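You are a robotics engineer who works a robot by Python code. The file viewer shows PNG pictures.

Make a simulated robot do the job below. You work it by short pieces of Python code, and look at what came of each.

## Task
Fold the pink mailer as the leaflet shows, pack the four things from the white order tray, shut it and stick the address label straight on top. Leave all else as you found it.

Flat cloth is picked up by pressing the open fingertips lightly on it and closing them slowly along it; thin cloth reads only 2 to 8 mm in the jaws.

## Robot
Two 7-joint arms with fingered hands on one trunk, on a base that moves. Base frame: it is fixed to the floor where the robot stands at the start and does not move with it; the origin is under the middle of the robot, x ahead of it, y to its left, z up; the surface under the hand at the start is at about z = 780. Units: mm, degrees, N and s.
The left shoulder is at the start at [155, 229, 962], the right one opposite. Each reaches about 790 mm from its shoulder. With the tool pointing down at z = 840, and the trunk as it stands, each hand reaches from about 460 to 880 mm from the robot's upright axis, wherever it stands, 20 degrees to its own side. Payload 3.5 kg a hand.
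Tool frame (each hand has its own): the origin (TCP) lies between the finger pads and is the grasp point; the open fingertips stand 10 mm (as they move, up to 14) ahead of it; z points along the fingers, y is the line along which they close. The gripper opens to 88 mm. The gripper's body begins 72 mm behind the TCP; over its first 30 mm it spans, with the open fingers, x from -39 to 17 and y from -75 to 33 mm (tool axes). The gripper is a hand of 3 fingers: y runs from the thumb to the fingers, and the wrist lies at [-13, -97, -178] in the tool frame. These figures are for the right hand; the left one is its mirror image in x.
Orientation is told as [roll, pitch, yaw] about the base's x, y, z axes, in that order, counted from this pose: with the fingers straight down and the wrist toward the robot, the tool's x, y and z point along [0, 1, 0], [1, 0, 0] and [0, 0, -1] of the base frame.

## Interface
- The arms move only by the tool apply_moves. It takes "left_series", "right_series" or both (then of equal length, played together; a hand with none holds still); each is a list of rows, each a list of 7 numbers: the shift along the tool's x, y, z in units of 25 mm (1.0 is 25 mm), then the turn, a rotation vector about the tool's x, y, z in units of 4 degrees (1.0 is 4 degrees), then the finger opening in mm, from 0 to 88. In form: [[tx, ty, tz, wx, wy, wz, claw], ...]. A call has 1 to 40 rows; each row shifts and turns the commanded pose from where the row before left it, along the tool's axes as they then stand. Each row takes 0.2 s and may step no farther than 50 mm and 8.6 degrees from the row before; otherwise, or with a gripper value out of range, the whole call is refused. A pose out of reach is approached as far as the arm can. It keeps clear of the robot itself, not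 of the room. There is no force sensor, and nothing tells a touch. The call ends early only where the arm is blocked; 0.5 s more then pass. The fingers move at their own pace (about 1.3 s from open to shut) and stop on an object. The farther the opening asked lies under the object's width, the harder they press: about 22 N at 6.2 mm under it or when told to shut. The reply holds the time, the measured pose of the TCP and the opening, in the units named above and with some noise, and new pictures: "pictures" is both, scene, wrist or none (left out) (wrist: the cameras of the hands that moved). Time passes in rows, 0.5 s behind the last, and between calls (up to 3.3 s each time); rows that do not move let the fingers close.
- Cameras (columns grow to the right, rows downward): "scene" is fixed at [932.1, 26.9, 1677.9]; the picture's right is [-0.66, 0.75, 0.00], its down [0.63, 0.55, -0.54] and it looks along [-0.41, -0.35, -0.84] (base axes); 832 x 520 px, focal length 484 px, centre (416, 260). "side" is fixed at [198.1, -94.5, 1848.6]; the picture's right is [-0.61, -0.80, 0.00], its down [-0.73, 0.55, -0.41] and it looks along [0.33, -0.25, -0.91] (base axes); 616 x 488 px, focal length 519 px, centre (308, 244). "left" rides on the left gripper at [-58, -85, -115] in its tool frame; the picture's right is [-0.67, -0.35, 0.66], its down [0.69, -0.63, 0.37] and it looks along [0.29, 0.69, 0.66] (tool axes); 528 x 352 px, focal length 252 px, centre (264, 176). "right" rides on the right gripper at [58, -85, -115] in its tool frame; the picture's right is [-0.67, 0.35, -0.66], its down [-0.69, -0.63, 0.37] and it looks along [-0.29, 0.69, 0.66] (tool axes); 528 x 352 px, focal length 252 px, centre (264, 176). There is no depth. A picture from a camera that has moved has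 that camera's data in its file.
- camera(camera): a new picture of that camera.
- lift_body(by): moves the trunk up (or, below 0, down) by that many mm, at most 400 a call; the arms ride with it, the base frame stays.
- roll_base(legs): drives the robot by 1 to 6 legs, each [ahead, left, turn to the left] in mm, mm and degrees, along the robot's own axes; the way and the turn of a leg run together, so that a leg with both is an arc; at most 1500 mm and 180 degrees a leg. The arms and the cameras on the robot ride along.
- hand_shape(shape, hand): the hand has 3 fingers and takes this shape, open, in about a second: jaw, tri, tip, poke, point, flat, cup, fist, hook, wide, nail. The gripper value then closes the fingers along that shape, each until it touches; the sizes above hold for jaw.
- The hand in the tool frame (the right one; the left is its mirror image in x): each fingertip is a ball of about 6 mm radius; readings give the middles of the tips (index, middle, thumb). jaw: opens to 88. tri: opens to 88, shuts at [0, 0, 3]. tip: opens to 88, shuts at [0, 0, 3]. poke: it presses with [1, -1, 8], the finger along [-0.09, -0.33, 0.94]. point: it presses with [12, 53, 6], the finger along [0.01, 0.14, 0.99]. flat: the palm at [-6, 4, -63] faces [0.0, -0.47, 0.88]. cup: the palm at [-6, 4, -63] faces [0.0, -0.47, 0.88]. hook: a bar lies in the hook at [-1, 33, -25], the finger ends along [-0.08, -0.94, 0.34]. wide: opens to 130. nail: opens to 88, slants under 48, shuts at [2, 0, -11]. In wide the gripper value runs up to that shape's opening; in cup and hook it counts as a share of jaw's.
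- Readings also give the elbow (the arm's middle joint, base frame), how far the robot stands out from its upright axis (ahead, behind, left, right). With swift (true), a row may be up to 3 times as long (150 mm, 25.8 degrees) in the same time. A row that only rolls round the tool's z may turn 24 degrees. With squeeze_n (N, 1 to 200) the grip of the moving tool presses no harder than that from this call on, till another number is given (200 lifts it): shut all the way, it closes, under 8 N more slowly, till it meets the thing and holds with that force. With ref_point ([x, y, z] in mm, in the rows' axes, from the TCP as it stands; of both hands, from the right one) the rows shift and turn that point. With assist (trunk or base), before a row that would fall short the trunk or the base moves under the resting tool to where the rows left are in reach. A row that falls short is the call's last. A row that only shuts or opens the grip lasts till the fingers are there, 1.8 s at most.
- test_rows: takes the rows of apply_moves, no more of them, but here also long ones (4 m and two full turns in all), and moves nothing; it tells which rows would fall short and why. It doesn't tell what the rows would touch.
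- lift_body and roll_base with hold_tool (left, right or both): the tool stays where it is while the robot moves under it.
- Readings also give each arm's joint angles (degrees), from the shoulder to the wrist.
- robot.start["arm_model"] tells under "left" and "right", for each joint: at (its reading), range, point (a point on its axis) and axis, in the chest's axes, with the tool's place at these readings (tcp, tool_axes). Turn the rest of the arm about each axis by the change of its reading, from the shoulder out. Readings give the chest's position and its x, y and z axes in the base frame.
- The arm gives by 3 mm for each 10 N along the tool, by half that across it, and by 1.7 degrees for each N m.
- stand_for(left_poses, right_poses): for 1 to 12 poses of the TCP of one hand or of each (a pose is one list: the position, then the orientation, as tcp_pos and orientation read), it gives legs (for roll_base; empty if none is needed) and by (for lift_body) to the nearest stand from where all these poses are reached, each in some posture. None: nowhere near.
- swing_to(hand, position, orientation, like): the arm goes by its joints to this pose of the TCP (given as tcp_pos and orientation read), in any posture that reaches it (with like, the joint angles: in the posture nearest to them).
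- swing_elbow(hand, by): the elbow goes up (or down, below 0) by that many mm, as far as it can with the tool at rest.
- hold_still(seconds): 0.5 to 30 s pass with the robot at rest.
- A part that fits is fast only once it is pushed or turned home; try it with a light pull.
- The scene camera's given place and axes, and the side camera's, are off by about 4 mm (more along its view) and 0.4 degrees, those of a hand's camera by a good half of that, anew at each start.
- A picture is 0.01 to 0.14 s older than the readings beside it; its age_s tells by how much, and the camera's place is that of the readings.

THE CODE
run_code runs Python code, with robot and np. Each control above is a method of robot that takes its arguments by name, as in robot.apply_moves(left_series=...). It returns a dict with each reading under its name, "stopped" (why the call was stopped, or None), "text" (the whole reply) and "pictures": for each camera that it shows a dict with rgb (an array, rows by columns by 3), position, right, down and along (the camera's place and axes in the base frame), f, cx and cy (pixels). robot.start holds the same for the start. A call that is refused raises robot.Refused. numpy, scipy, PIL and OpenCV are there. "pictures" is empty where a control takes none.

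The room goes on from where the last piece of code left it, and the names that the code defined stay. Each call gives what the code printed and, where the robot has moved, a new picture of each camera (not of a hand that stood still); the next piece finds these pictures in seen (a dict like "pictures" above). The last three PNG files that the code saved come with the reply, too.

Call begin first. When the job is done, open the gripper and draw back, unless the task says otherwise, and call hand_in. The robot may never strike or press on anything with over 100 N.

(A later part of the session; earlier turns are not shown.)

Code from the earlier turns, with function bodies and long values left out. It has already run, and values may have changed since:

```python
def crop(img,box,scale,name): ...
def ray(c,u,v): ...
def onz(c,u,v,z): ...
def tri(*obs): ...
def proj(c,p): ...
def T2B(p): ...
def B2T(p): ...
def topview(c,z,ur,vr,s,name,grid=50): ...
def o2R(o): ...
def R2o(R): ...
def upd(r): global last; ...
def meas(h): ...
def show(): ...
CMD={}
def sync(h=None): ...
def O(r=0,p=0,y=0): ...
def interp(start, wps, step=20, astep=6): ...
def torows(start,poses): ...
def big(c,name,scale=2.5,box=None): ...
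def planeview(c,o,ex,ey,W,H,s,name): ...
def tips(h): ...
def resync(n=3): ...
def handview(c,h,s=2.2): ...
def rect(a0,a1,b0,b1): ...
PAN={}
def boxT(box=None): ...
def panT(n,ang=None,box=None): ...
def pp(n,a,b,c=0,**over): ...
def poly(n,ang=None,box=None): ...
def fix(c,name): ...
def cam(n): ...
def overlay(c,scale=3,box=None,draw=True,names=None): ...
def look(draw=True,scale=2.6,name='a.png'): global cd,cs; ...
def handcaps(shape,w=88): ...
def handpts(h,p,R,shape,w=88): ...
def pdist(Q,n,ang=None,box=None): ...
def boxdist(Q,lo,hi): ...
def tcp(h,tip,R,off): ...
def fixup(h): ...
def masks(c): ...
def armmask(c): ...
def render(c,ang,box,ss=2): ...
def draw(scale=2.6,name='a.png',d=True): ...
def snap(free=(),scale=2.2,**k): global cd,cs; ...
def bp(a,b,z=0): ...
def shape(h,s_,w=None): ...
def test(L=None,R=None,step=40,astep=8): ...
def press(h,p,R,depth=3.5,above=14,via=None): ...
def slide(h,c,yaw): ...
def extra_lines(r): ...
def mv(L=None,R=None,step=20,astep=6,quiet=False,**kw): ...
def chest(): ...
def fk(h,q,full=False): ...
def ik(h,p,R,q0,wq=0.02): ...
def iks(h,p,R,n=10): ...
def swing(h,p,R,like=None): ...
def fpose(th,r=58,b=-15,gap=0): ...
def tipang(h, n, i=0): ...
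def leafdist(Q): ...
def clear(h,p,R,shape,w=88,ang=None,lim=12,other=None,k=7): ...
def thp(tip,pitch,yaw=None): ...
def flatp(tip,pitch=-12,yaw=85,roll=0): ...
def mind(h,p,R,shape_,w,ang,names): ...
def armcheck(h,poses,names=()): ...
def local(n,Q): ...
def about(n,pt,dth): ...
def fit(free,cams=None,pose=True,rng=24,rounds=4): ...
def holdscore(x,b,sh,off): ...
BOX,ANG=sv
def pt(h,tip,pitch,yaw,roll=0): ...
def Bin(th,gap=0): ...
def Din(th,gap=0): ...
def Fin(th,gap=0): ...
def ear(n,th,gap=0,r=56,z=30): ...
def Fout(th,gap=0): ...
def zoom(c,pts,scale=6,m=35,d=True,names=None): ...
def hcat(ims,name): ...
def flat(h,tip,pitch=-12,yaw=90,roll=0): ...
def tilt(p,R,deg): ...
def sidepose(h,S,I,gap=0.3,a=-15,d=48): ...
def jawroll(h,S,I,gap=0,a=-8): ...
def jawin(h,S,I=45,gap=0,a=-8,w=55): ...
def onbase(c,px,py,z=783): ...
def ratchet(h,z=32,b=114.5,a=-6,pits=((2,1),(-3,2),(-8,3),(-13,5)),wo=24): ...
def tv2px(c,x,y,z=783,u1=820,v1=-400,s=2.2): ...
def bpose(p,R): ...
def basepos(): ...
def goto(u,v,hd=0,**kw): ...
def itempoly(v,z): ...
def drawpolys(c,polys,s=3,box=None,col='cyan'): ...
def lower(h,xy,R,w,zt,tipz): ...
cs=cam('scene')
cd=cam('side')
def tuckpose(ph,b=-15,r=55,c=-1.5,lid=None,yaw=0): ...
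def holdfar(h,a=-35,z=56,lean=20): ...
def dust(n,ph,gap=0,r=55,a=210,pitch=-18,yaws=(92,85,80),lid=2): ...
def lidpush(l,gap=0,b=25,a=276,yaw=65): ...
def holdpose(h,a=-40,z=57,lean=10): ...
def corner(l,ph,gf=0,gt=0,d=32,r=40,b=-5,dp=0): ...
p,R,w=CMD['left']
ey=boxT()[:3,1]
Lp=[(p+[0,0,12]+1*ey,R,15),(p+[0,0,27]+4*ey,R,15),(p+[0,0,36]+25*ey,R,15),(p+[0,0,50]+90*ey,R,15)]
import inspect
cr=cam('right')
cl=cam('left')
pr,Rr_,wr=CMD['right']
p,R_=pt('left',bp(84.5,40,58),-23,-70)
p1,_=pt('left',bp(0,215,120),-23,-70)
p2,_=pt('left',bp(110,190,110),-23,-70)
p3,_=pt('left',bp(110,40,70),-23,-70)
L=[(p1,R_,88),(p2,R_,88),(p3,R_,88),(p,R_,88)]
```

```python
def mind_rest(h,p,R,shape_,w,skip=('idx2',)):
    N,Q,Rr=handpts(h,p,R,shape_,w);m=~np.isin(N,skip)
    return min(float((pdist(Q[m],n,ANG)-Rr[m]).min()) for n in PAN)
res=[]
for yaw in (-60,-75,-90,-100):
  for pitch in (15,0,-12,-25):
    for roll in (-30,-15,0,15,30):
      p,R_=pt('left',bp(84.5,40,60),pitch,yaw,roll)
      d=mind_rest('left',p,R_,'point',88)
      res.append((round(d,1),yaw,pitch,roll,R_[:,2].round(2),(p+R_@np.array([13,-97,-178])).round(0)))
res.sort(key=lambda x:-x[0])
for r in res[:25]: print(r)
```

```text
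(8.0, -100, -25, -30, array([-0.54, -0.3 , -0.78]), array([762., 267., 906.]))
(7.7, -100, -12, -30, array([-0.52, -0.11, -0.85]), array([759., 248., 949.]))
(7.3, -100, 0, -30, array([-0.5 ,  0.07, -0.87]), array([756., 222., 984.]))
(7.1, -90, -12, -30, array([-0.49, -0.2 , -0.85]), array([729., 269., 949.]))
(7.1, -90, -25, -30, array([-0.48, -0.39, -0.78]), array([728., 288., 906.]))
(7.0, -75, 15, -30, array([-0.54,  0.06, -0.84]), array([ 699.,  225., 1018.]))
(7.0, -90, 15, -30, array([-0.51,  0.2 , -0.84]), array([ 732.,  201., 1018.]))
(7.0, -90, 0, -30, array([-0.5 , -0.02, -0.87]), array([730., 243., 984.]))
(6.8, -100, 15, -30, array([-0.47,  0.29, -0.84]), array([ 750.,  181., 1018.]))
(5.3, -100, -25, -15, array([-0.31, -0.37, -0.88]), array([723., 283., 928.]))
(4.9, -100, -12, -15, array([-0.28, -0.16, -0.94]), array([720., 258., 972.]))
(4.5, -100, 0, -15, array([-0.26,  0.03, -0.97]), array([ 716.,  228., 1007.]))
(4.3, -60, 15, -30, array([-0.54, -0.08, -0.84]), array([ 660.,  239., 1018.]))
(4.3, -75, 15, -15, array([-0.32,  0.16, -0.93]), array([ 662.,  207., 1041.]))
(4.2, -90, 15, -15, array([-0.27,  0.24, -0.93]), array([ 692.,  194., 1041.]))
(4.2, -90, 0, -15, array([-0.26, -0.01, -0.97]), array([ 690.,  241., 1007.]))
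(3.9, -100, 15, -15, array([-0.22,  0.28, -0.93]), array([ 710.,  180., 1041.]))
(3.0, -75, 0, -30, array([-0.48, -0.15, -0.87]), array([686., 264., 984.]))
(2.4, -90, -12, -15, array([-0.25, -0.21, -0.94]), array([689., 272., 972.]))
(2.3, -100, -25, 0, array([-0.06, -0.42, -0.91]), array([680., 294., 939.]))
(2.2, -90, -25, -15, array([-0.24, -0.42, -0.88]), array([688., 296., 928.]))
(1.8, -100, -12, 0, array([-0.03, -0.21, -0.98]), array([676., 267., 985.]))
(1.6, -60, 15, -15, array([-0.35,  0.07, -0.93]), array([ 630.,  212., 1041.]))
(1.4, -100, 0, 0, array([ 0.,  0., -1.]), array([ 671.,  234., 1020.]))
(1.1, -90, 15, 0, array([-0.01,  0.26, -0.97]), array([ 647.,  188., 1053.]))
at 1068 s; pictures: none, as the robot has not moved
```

```python
def backstop(yaw,pitch,roll,w,b=40,z=55,gap=0.8,shp='jaw'):
    R_=O(roll,pitch,yaw+BOX['yaw'])
    for a in np.arange(130,70,-0.5):
        p=bp(a,b,z)
        if mind('left',p,R_,shp,w,{},['B','lid','SL','PL','DL','BeL'])<gap+0.3: break
    return p,R_,w
for yaw,pitch,roll,w in [(-90,0,0,88),(-90,0,-8,88),(-85,0,-8,88),(-85,-10,-10,88),(-85,-10,-15,88),(-70,-10,-10,0),(-50,0,-10,0),(-50,10,0,0),(-30,15,0,0),(-45,15,-10,0)]:
    p,R_,w=backstop(yaw,pitch,roll,w)
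    print((yaw,pitch,roll,w),p.round(0),clear('left',p,R_,'jaw',w,other=('right',pr,Rr_,'jaw',wr),lim=10))
    pu=p+[0,0,80];test(L=[(pu,R_,w),(p,R_,w)])
```

```text
(-90, 0, 0, 88) [631.  87. 838.] B/idx1:0.6 lid/idx1:1.0 B/idx2:1.4 B/thb1:2.7 lid/thb1:2.9 B/thb2:3.9 lid/idx2:6.2
8 rows: ['every row is in reach']
(-90, 0, -8, 88) [631.  87. 838.] B/idx2:0.7 B/idx1:1.9 lid/idx1:3.3 B/thb1:4.6 B/thb2:5.1 lid/thb1:5.2 lid/idx2:6.5
8 rows: ['every row is in reach']
(-85, 0, -8, 88) [631.  87. 838.] B/thb1:0.9 B/thb2:1.4 lid/thb1:1.7 lid/thb2:4.5 B/idx2:5.6 B/idx1:6.6 lid/idx1:7.7
8 rows: ['every row is in reach']
(-85, -10, -10, 88) [631.  87. 838.] B/thb1:0.8 B/thb2:1.0 lid/thb1:2.0 B/idx2:4.9 B/idx1:6.2 lid/thb0:6.2 lid/idx1:6.6
8 rows: ['every row is in reach']
(-85, -10, -15, 88) [631.  87. 838.] B/thb2:0.9 B/thb1:1.8 lid/thb1:4.5 B/idx2:4.8 B/idx1:7.1 lid/idx1:7.5 lid/idx2:8.0
8 rows: ['every row is in reach']
(-70, -10, -10, 0) [633.  87. 838.] lid/thb0:1.1 B/thb1:1.4 lid/thb1:1.4 lid/cam:3.8 B/thb0:3.9 B/thb2:3.9 DL/cam:4.1
8 rows: ['every row is in reach']
(-50, 0, -10, 0) [636.  87. 838.] lid/cam:1.0 B/thb1:1.6 lid/thb1:1.7 lid/thb0:2.8 tuck/cam:4.1 B/thb2:4.4 lid/thb2:7.0
8 rows: ['every row is in reach']
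(-50, 10, 0, 0) [635.  87. 838.] hand:idx1/cam:-5.4 lid/thb1:1.1 B/thb1:1.2 lid/cam:1.8 B/thb2:3.2 lid/thb0:3.7 tuck/cam:4.3
8 rows: ['every row is in reach']
(-30, 15, 0, 0) [635.  87. 838.] hand:mid0/cam:-26.9 B/thb1:0.8 lid/thb1:1.2 B/thb2:2.5 lid/thb2:4.3 lid/thb0:5.0
11 rows: ['every row is in reach']
(-45, 15, -10, 0) [632.  87. 838.] hand:idx0/cam:-5.8 B/thb1:1.1 lid/thb1:1.4 B/thb2:2.2 lid/thb2:3.9 B/idx2:7.7 lid/thb0:7.7
9 rows: ['every row is in reach']
at 1068 s; pictures: scene, side
```

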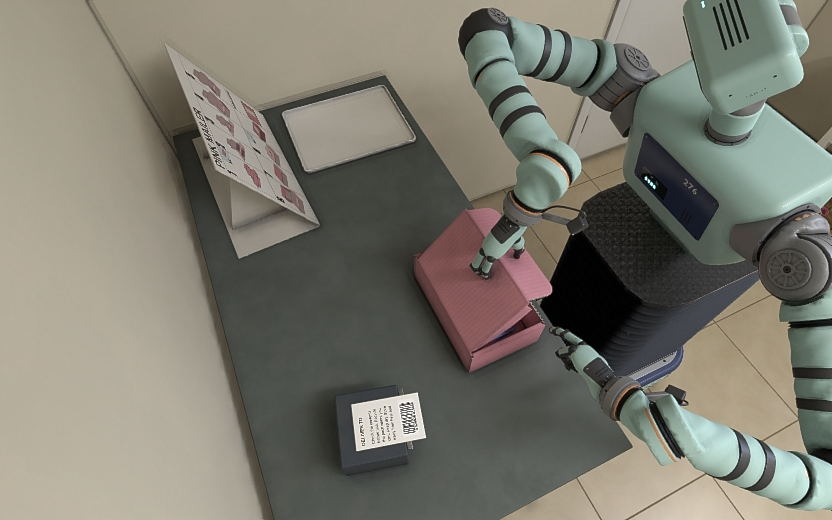

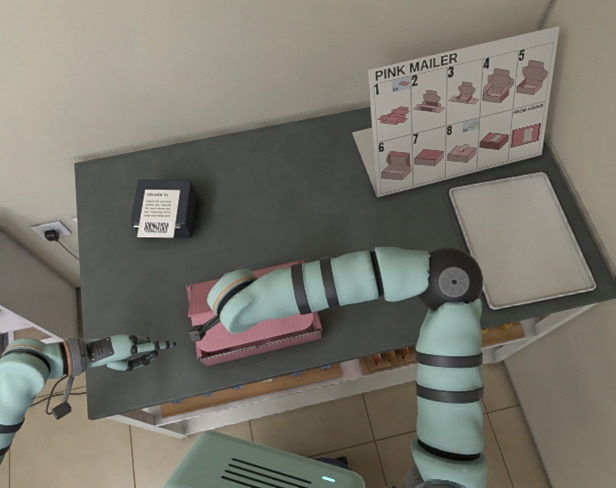

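```python
pB,RB,wB=backstop(-87.5,0,-6,88,b=35,z=55,gap=0.8)
print(pB,clear('left',pB,RB,'jaw',88,other=('right',pr,Rr_,'jaw',wr),lim=30,k=14))
ex=boxT()[:3,0]
p1=bp(0,260,130);p2=bp(115,230,130);p3=pB+ex*22+[0,0,70];p4=pB+ex*12
L=[(p1,RB,88),(p2,RB,88),(p3,RB,88),(p4,RB,88)]
for q in interp(CMD['left'],L,40,10):
    s=clear('left',q[0],q[1],'jaw',88,other=('right',pr,Rr_,'jaw',wr),lim=20,k=3)
    print(q[0].round(0),s)
test(L=L);armcheck('left',[(a,b) for a,b,c in L],['lid','tuck','SL','B'])
for l,ph,r in [(56,66,40),(57,106,40),(74,102,26)]:
    q=corner(l,ph,0,0,32,r,22);print(l,ph,clear('right',q[0],q[1],'jaw',q[2],ang=q[3],other=('left',pB,RB,'jaw',88),lim=30))
```

```text
[630.01633657  81.59650439 838.        ] B/thb1:1.0 B/thb2:1.6 lid/thb1:1.6 B/idx2:2.0 B/idx1:2.6 lid/idx1:3.7 lid/thb2:4.7 lid/idx2:7.1 lid/idx0:9.7 lid/thb0:9.9 B/idx0:10.6 B/thb0:14.0 B/mid2:15.9 B/mid1:16.6
[503. 265. 899.] 
[518. 284. 906.] 
[533. 303. 913.] 
[572. 294. 913.] 
[610. 286. 913.] 
[649. 278. 913.] 
[650. 239. 912.] 
[650. 200. 911.] 
[651. 161. 910.] 
[651. 122. 909.] 
[652.  83. 908.] 
[647.  82. 873.] 
[642.  82. 838.] B/thb1:13.0 lid/thb1:13.5 B/thb2:13.6
14 rows: ['every row is in reach']
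left keep worst (63, 'lid', 3) elbow z [1006, 1018, 1020, 977]
left mid worst (53, 'lid', 3) elbow z [1010, 1012, 1003, 953]
56 66 lid/mid2:-0.2 lid/idx2:0.2 tuck/thb2:0.6 lid/idx1:9.2 lid/mid1:10.6 tuck/thb1:11.9 tuck/idx1:22.1
57 106 lid/mid2:-0.1 lid/idx2:0.2 tuck/thb2:0.4 lid/idx1:5.6 lid/mid1:7.8 tuck/thb1:9.9 lid/idx0:14.0
74 102 lid/mid2:-0.2 lid/idx2:0.2 tuck/thb2:0.3 lid/idx1:8.3 tuck/thb1:8.5 lid/mid1:10.1 F/thb2:12.3
at 1068 s; pictures: scene, side
```

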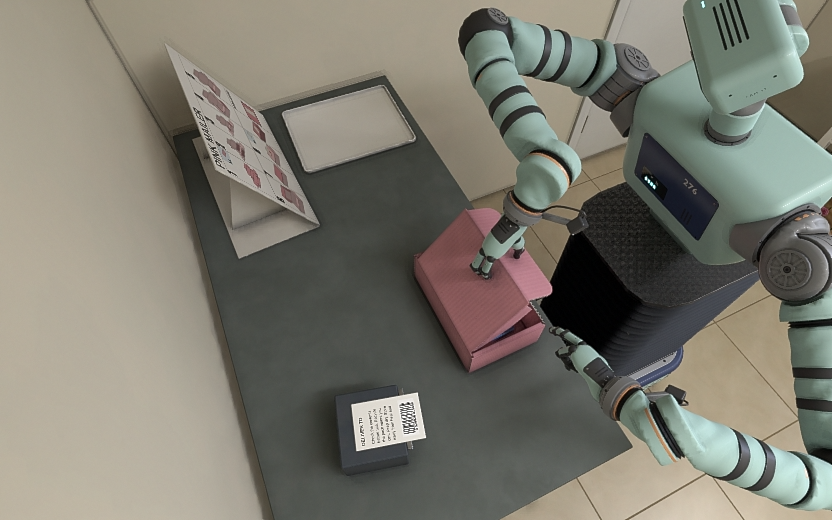

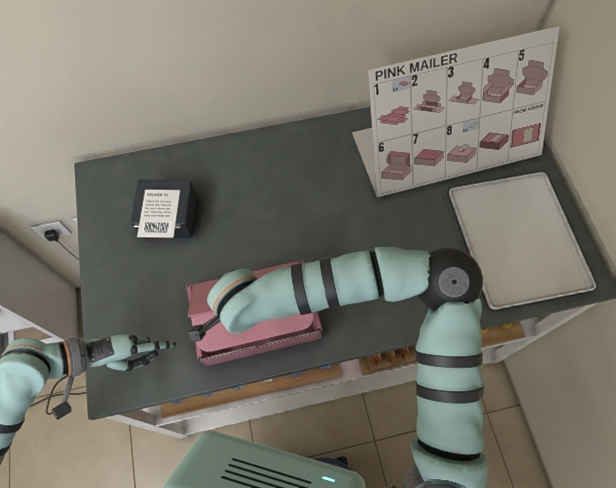

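```python
mv(L=[(p1,RB,88)],step=25)
shape('left','jaw',88)
mv(L=[(p2,RB,88),(p3,RB,88),(p4,RB,88)],step=25)
print(tips('left'),[ (np.linalg.inv(boxT())@np.r_[t,1])[:3].round(1) for t in tips('left')])
look(True,2.6,'a.png')
cl=cam('left');overlay(cl,2.2).save('b.png')
```

```text
left at [531.2 301.6 913.8] [ -6.   -0.1 -84.9] err [-1.6 -1.2  0.8] w 0.0 q [64, 71, -31, 98, 145, -101, -12]
left at [640.5  81.5 837.6] [ -5.9  -0.1 -84.9] err [-1.5 -0.6 -0.4] w 79.4 q [83, 29, -45, 61, 120, -92, -16]
[[639.52161523  32.43159807 836.2302898 ]
 [652.9837842   31.9210719  833.2437584 ]
 [635.47732686 131.2637491  836.37048821]] [array([ 95.5, -14.5,  53.2]), array([108.9, -15.6,  50.2]), array([95.5, 84.4, 53.4])]
at 1075 s; pictures: scene, left, side, a.png, b.png
```

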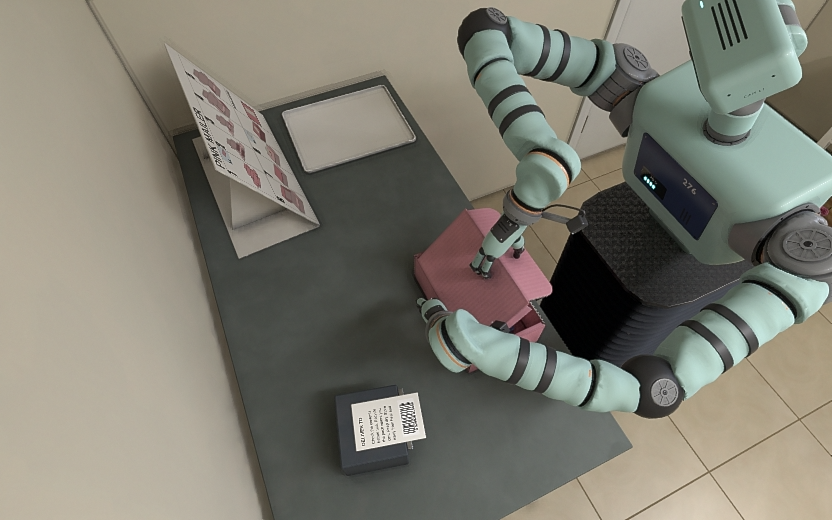

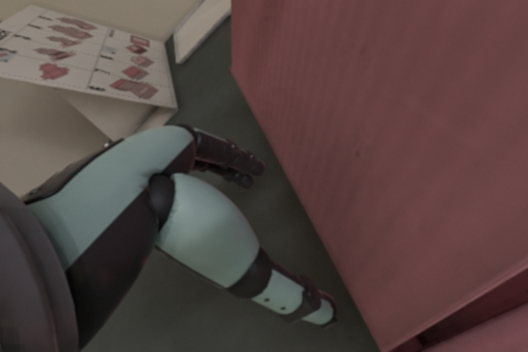

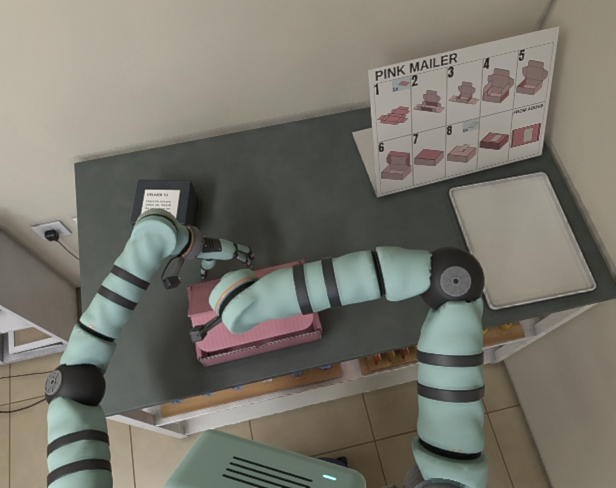

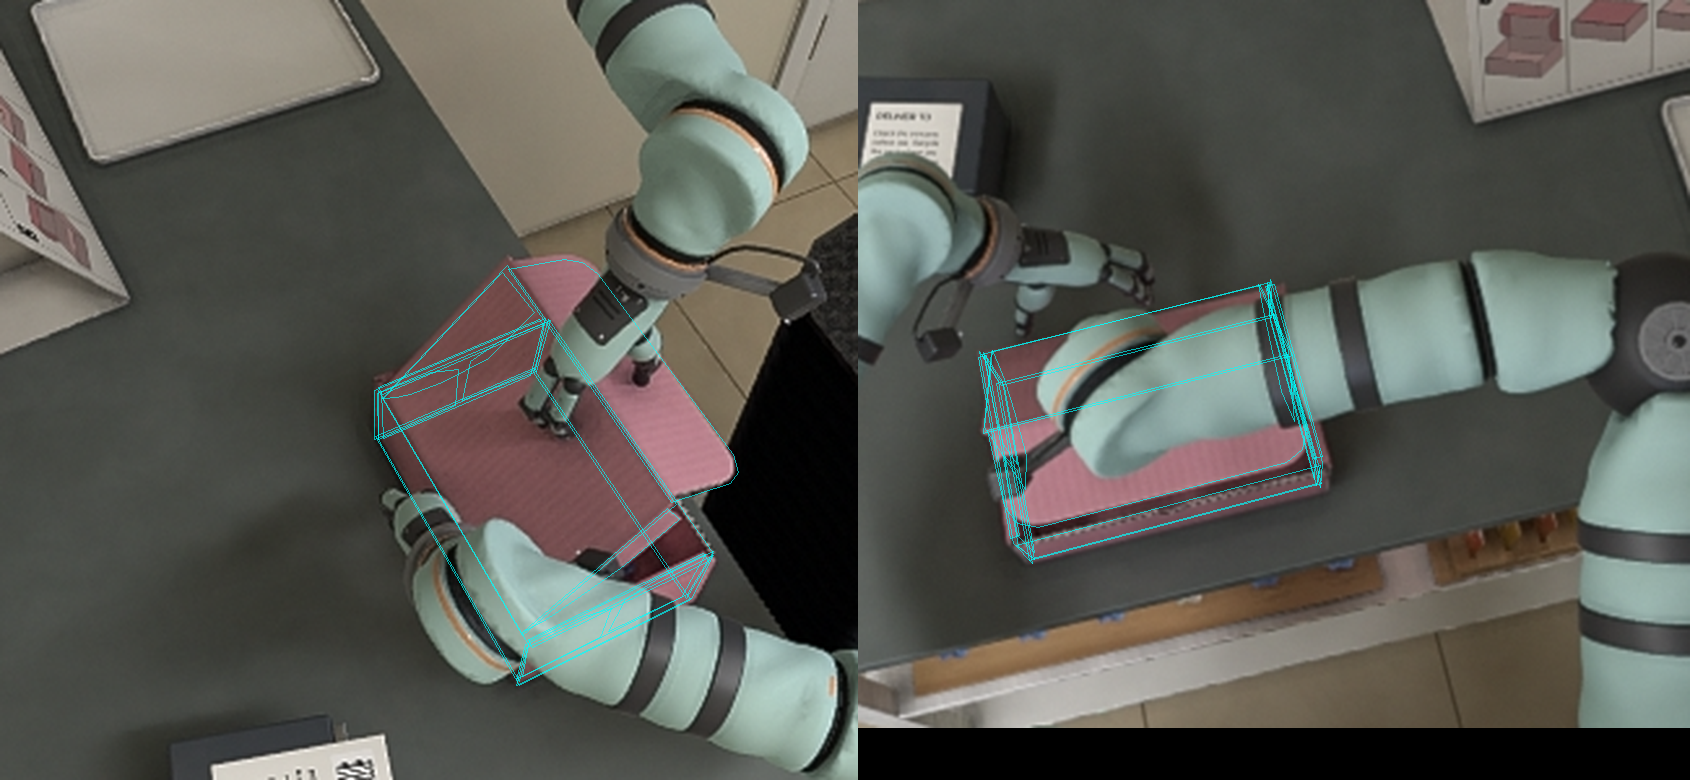

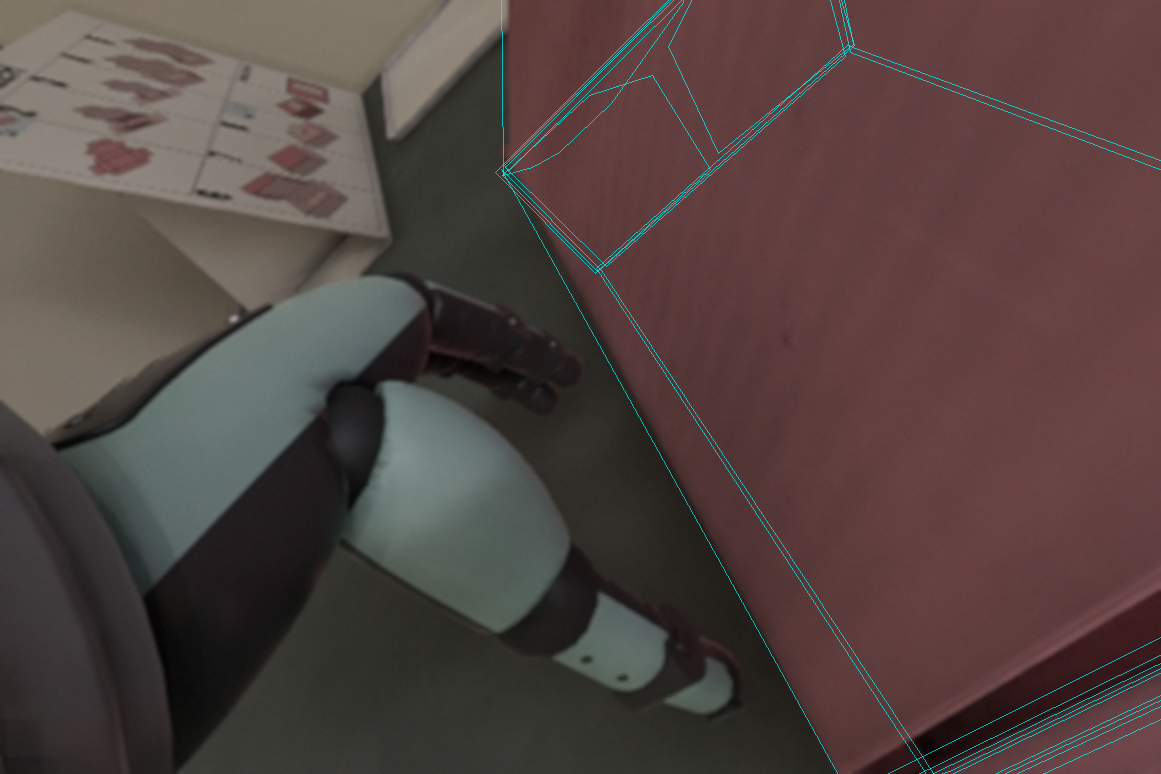

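```python
mv(L=[(CMD['left'][0]-ex*10.5,RB,88)],step=6)
def inbox(P): return np.array([(np.linalg.inv(boxT())@np.r_[t,1])[:3] for t in np.atleast_2d(P)]).round(1)
print(inbox(tips('left')))
seq=[corner(l,ph,0,gt,32,40,22) for l,ph,gt in [(47,65,4),(50,65,3),(53,66,3),(56,66,2)]]
Rw=[(q[0],q[1],round(seq[0][2],1)) for q in seq]
print([round(q[2],1) for q in seq],CMD['right'][2])
Rw=[(q[0],q[1],CMD['right'][2]) for q in seq]
test(R=Rw)
mv(R=Rw,step=6,astep=3)
ANG['lid']=56;ANG['tuck']=66
print(inbox(tips('right')))
look(True,2.6,'a.png')
cl=cam('left');overlay(cl,1.6).save('b.png')
cr=cam('right');overlay(cr,2.0).save('c.png')
```

```text
left at [631.   81.  837.9] [ -5.9  -0.1 -84.9] err [-0.5 -0.7 -0.1] w 79.4 q [82, 30, -45, 65, 119, -92, -14]
[[ 85.9 -14.7  53.5]
 [ 99.3 -15.7  50.5]
 [ 85.9  84.3  53.7]]
[58.8, 58.2, 58.0, 57.5] 58.75380706190901
4 rows: ['every row is in reach']
right at [490.8  60.1 930.9] [ 0.  -0.9  2.4] err [-1.3 -2.8  0.3] w 60.0 q [125, 46, -91, 124, 98, -96, 137]
[[-17.   23.9 146. ]
 [-15.2   9.4 145.8]
 [-89.1  19.4 143.7]]
at 1081 s; pictures: scene, right, left, side, a.png, b.png, c.png
```

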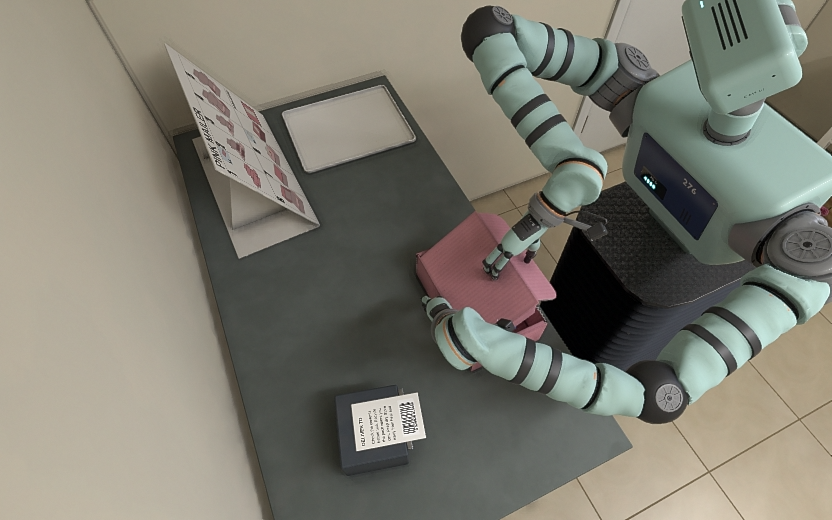

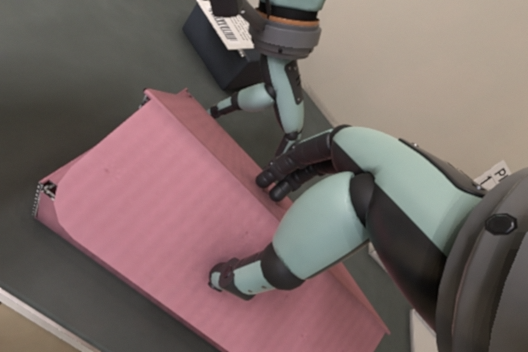

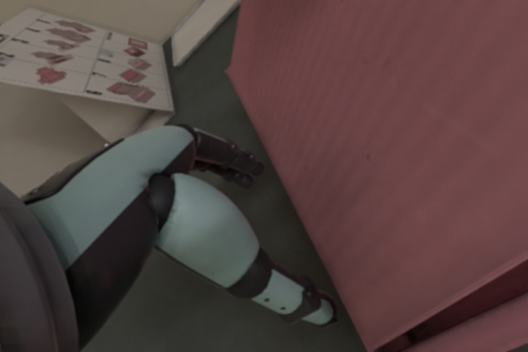

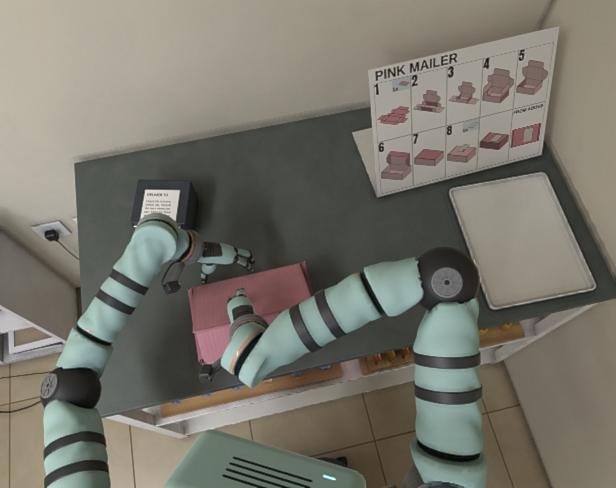

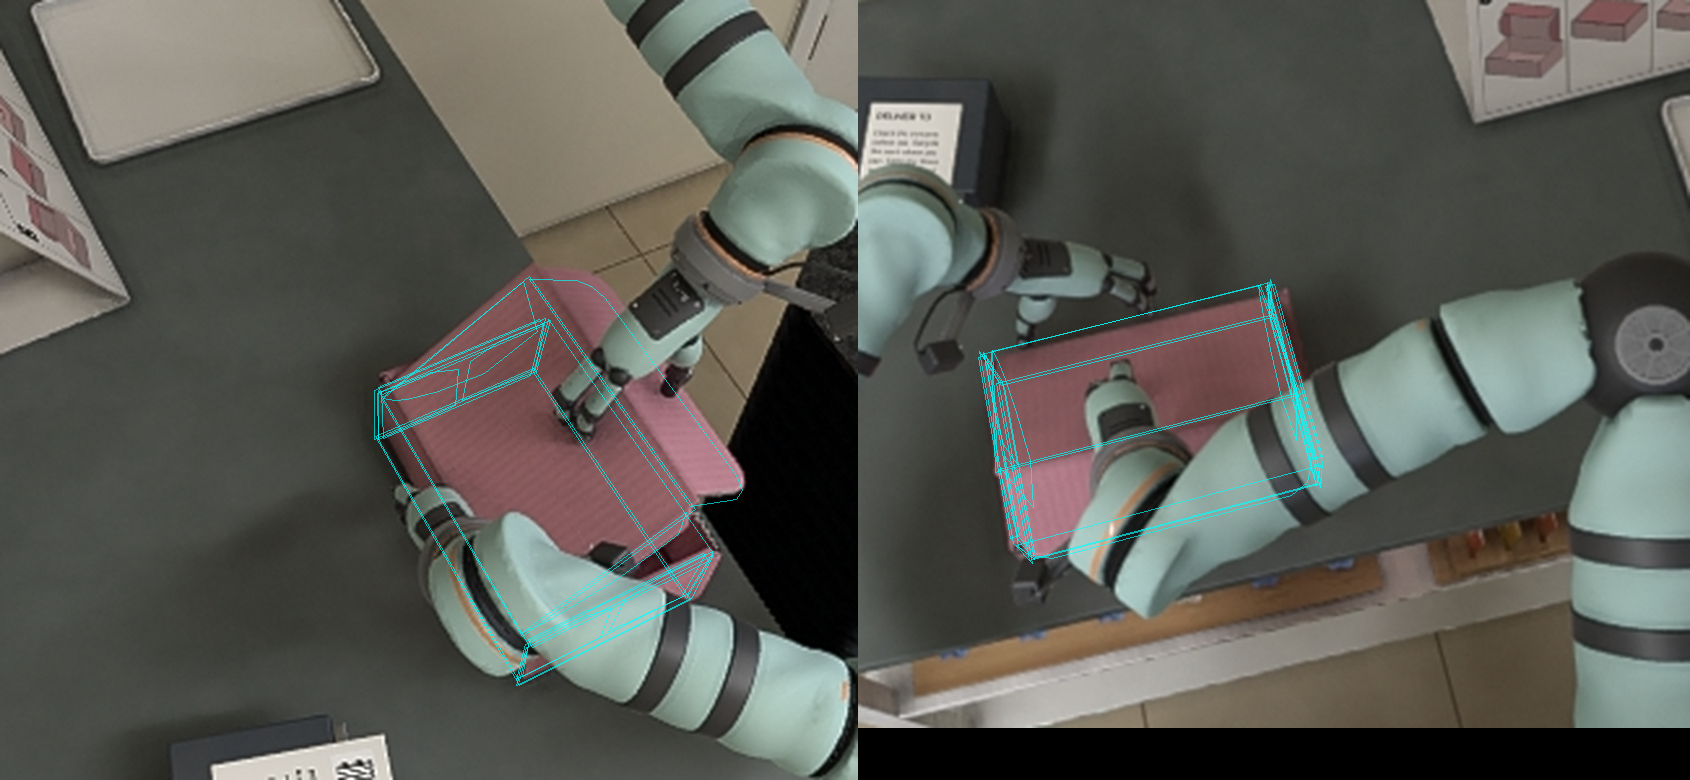

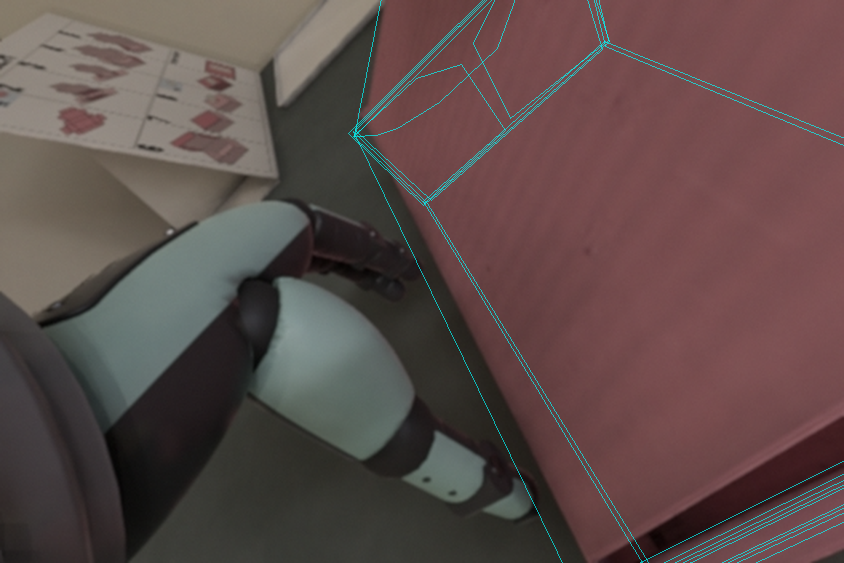

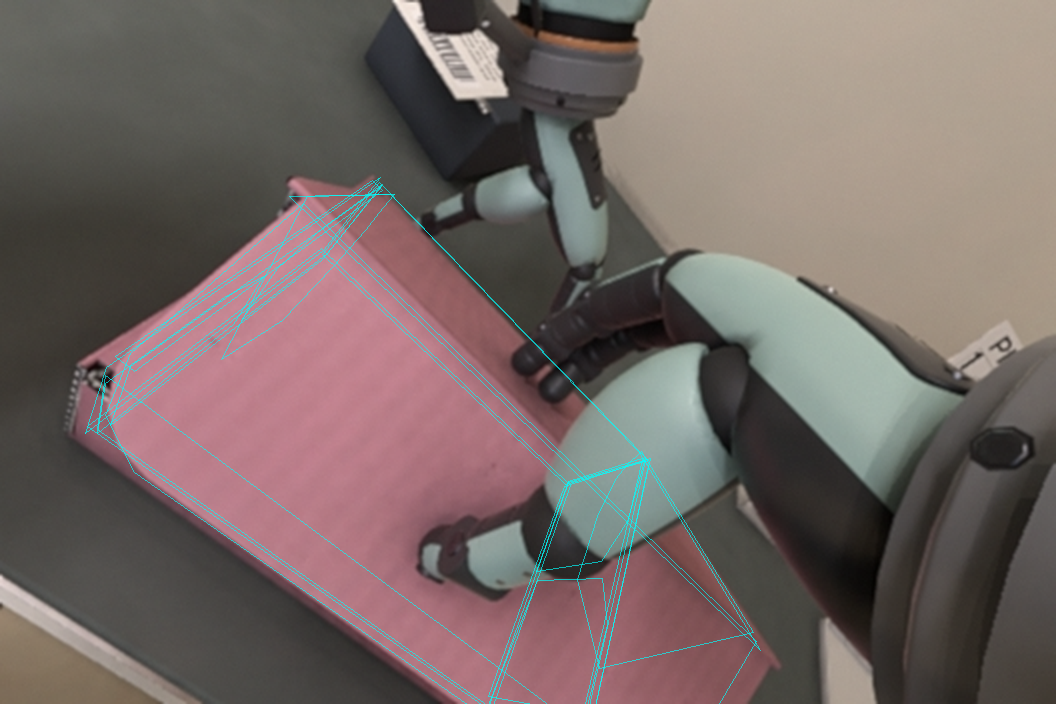

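```python
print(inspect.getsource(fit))
B0=dict(c=BOX['c'].copy(),yaw=BOX['yaw'])
snap(['lid','tuck'],pose=True)
print(BOX,ANG)
overlay(cr,2.0).save('c.png');overlay(cl,1.6).save('b.png')
```

```text
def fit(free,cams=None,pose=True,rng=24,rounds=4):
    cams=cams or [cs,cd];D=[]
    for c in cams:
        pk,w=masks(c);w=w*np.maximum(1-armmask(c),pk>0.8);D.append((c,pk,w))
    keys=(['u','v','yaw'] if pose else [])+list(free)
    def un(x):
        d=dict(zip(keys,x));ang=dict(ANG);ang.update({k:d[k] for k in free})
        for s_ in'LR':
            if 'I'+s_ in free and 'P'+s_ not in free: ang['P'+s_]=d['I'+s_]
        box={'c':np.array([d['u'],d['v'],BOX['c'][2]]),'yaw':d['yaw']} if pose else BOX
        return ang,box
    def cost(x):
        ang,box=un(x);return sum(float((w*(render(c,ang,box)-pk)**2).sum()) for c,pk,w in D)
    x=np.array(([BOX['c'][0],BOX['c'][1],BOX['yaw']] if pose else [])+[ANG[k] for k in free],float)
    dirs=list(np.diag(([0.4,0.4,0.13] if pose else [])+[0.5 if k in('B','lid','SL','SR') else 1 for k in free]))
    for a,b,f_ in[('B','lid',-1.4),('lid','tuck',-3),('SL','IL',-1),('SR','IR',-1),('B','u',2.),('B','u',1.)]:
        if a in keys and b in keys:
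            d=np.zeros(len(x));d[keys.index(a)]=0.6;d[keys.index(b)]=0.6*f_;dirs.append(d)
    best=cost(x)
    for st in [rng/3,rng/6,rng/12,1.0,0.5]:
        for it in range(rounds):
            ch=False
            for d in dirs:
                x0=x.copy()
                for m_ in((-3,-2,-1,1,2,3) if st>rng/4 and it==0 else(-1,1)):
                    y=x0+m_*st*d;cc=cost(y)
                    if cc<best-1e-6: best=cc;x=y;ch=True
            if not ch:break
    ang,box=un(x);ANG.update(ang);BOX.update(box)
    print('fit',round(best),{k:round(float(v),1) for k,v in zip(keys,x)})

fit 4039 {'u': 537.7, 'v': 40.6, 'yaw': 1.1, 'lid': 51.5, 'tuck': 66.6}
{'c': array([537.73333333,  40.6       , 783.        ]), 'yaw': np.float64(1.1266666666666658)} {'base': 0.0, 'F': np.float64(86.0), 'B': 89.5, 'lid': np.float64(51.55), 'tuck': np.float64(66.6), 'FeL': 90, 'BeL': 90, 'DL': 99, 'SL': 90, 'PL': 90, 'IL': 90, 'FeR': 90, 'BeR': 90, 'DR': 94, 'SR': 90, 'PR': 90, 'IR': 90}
at 1083 s; pictures: a.png, c.png, b.png
```

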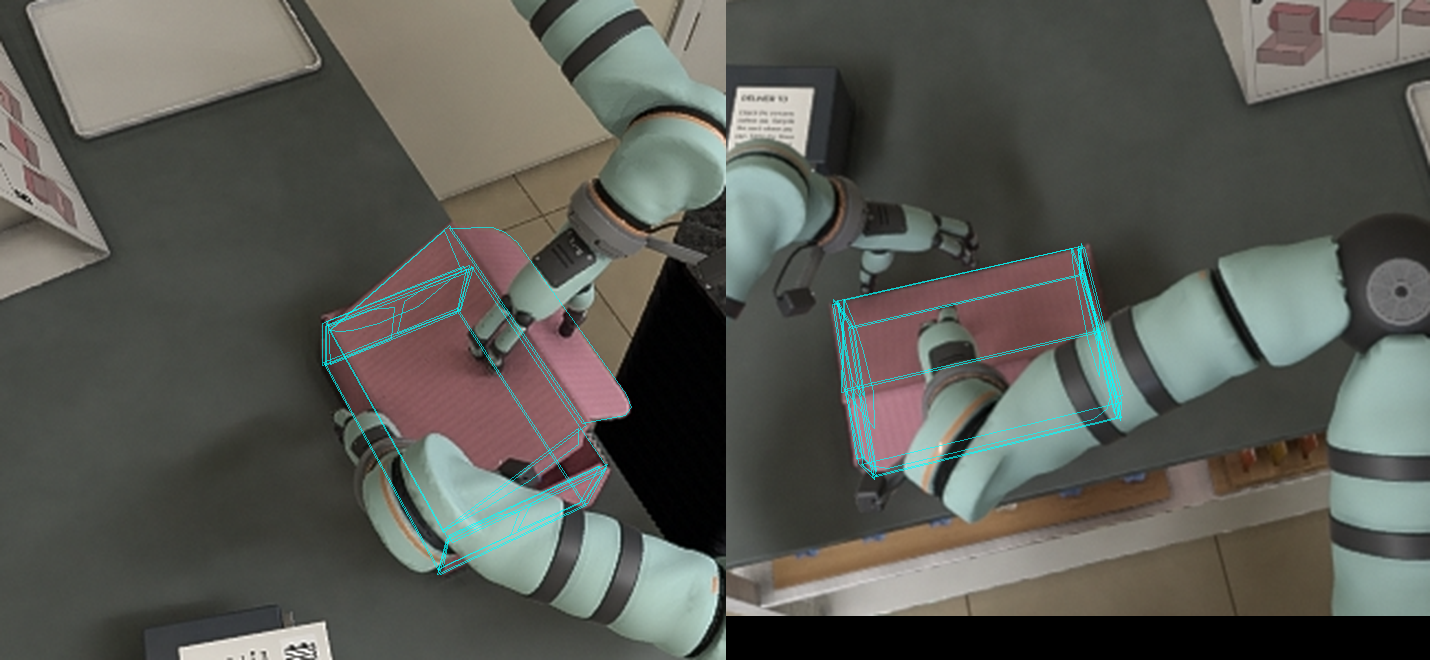

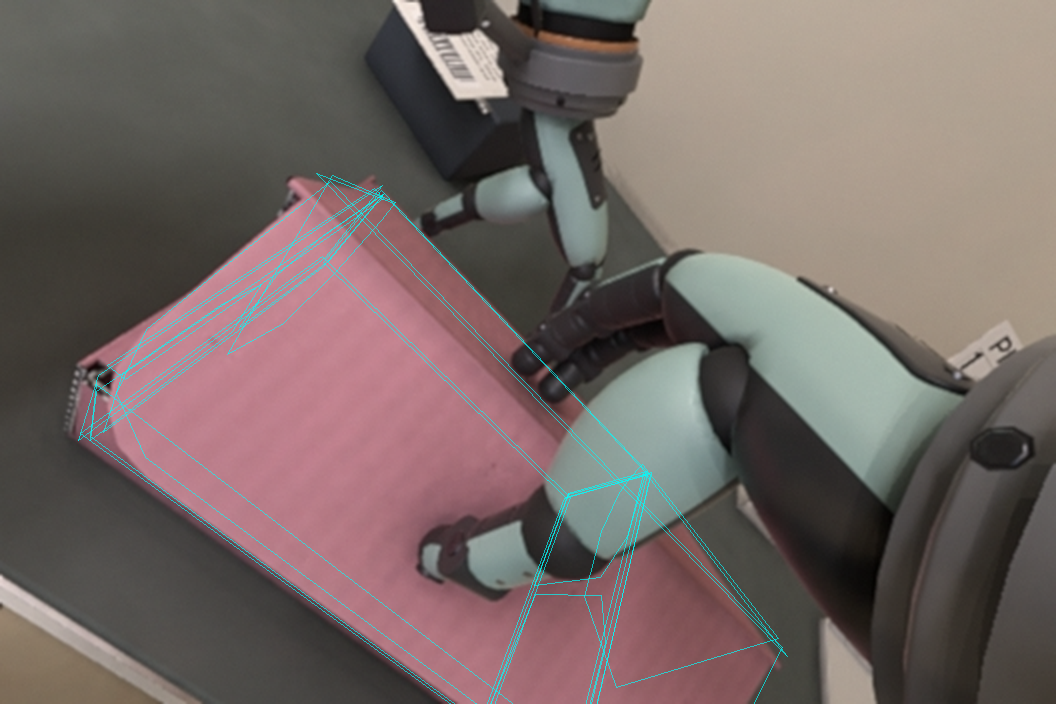

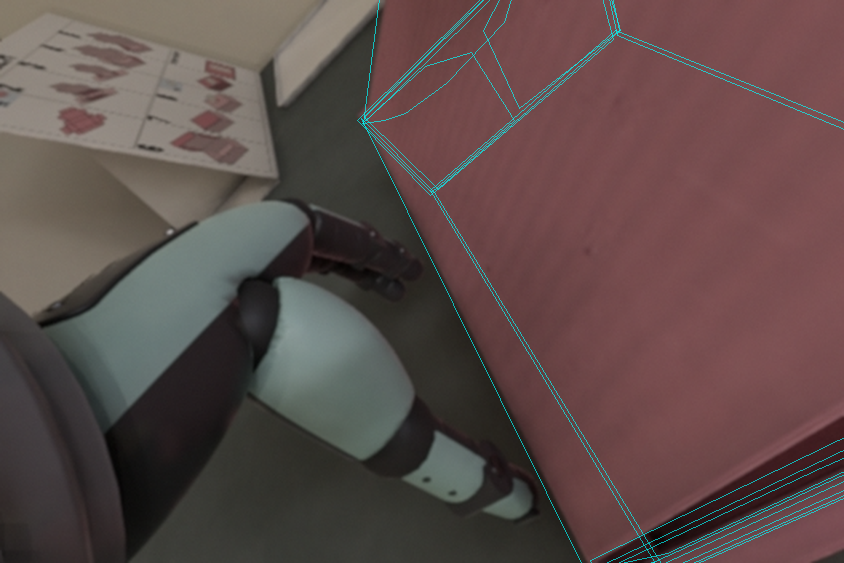

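```python
def lid_from_tips():
    T=tips('right');out=[]
    for t in T[:2]:
        ls=np.arange(30,95,0.1);c=[(np.linalg.inv(panT('lid',{**ANG,'lid':l}))@np.r_[t,1])[2] for l in ls]
        out.append(round(float(ls[np.argmin(np.abs(np.array(c)+9.2))]),1))
    l=max(out);ps=np.arange(30,130,0.1);c=[(np.linalg.inv(panT('tuck',{**ANG,'lid':l,'tuck':p}))@np.r_[T[2],1])[2] for p in ps]
    ph=float(ps[np.argmin(np.abs(np.array(c)+9.2))])
    return out,round(ph,1),(np.linalg.inv(panT('lid',{**ANG,'lid':l}))@np.r_[T[0],1])[:3].round(1),(np.linalg.inv(panT('tuck',{**ANG,'lid':l,'tuck':ph}))@np.r_[T[2],1])[:3].round(1)
print(lid_from_tips())
print(pp('lid',150,0,-1.5),pp('lid',298,0,-1.5),inbox(pp('lid',150,0,-1.5)))
a=overlay(cs,7,(405,200,565,345),False);a.save('a.png')
b=overlay(cd,7,(175,250,335,380),False);b.save('b.png')
```

```text
([54.7, 54.2], 68.8, array([263.2,  25.8,  -9.2]), array([339.9,  19.8,  -9.2]))
[613.37319713  42.08757727 856.49714423] [498.29661135  39.82441464 949.53615486] [[75.7 -0.  73.5]]
at 1083 s; pictures: a.png, b.png
```

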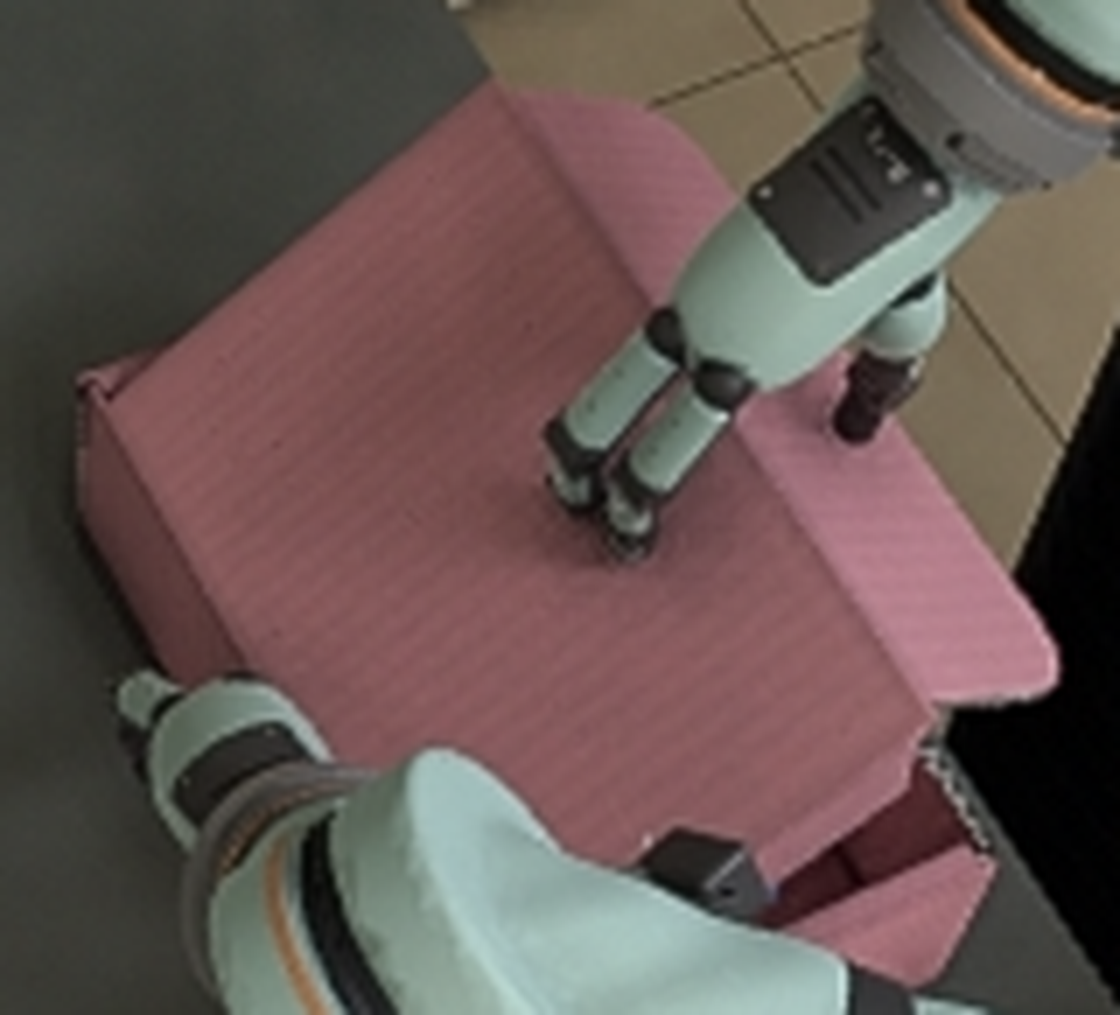

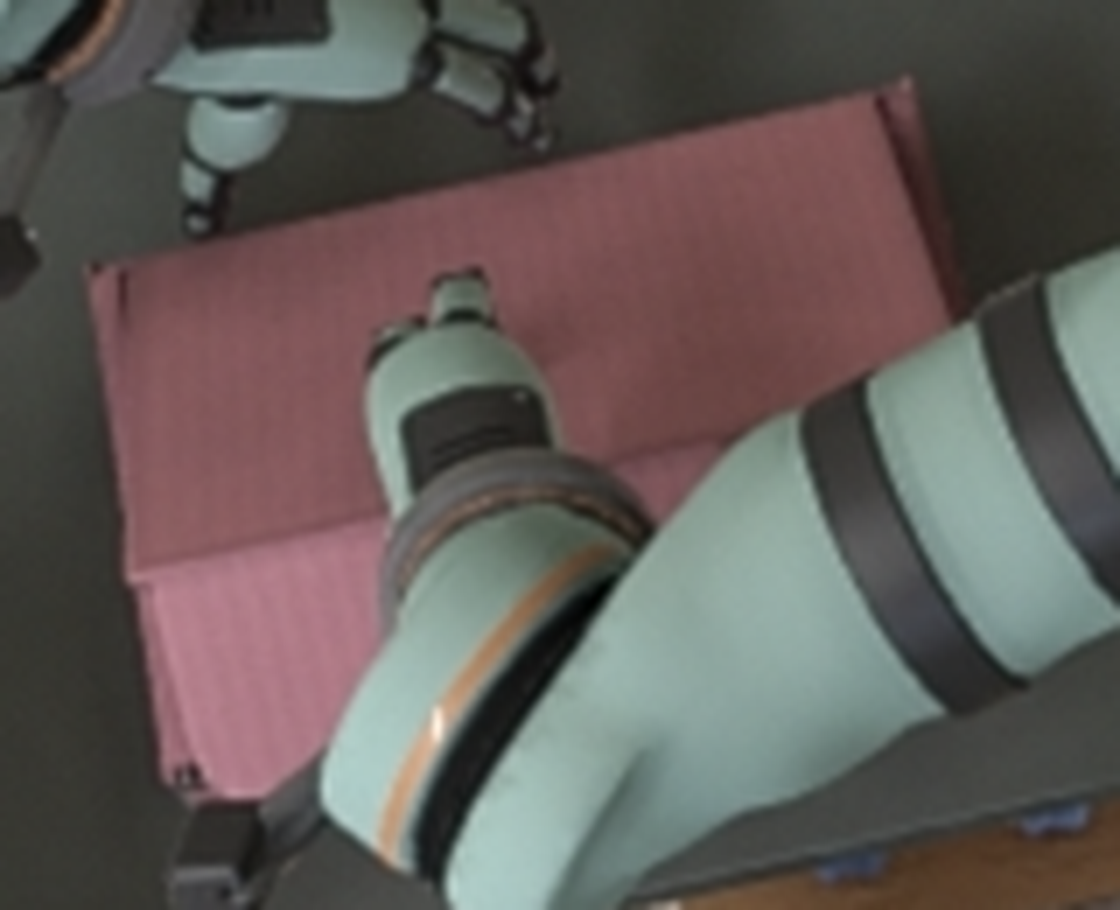

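```python
S=lambda x,y:(cs,405+x/7,200+y/7);D_=lambda x,y:(cd,175+x/7,250+y/7);Rr2=lambda x,y:(cr,x/2,y/2)
for n,obs in dict(lidFL=[S(935,715),D_(128,578),Rr2(291,180)],lidFL2=[S(935,715),D_(128,578)],BR=[S(80,378),D_(910,76),Rr2(778,665)],BL=[D_(85,266),Rr2(374,177)],FL=[S(995,860),D_(163,785),Rr2(78,365)],FL2=[S(995,860),D_(163,785)]).items():
    p,e=tri(*obs);p=B2T(p);print(n,p.round(1),inbox(p),np.round(e,1))
for l in (52,54,56): print(l,inbox(pp('lid',298,108,-3,lid=l)))
ANG['lid']=54.5;ANG['tuck']=66
overlay(cr,2.0).save('c.png')
```

```text
lidFL [489.  147.7 946.9] [[-46.6 108.  163.9]] [1.9 1.  1.8]
lidFL2 [489.  146.7 945.6] [[-46.6 107.  162.6]] [1.1 1.1]
BR [581.9 -94.3 893.3] [[  41.5 -135.7  110.3]] [47.6 23.3 66.5]
BL [607.4 163.  860.7] [[ 72.1 121.   77.7]] [0.9 0.9]
FL [456.4 159.7 860.1] [[-78.9 120.7  77.1]] [1.8 0.9 1.2]
FL2 [456.4 159.  859.3] [[-78.9 120.   76.3]] [1.2 1.2]
52 [[-39.2 108.  166.8]]
54 [[-42.4 108.  162.7]]
56 [[-45.5 108.  158.6]]
at 1083 s; pictures: c.png
```

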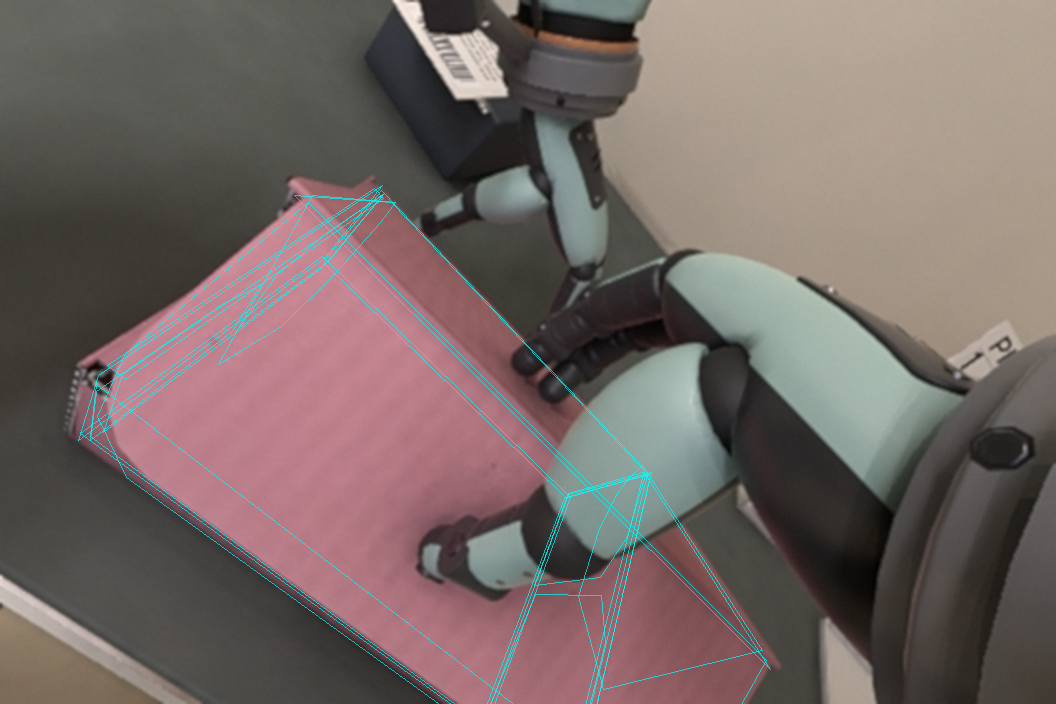

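```python
for n,obs in dict(BR=[S(80,378),D_(910,76)],lidFR=[S(492,78),Rr2(778,665)]).items():
    p,e=tri(*obs);p=B2T(p);print(n,p.round(1),inbox(p),np.round(e,1))
Lc=lambda x,y:(cl,x/1.6,y/1.6)
for nm,o in [('BLlid',Lc(588,560)),('BRtop',Lc(361,113))]:
    print(nm,inbox(B2T(onz(o[0],o[1],o[2],858))))
```

```text
BR [614.7 -81.6 857.3] [[  74.6 -123.7   74.3]] [0. 0.]
lidFR [496.4 -70.7 945.2] [[ -43.5 -110.4  162.2]] [1.7 1.7]
BLlid [[ 72.1 111.8  75. ]]
BRtop [[  72.6 -118.5   75. ]]
at 1083 s; pictures: none, as the robot has not moved
```

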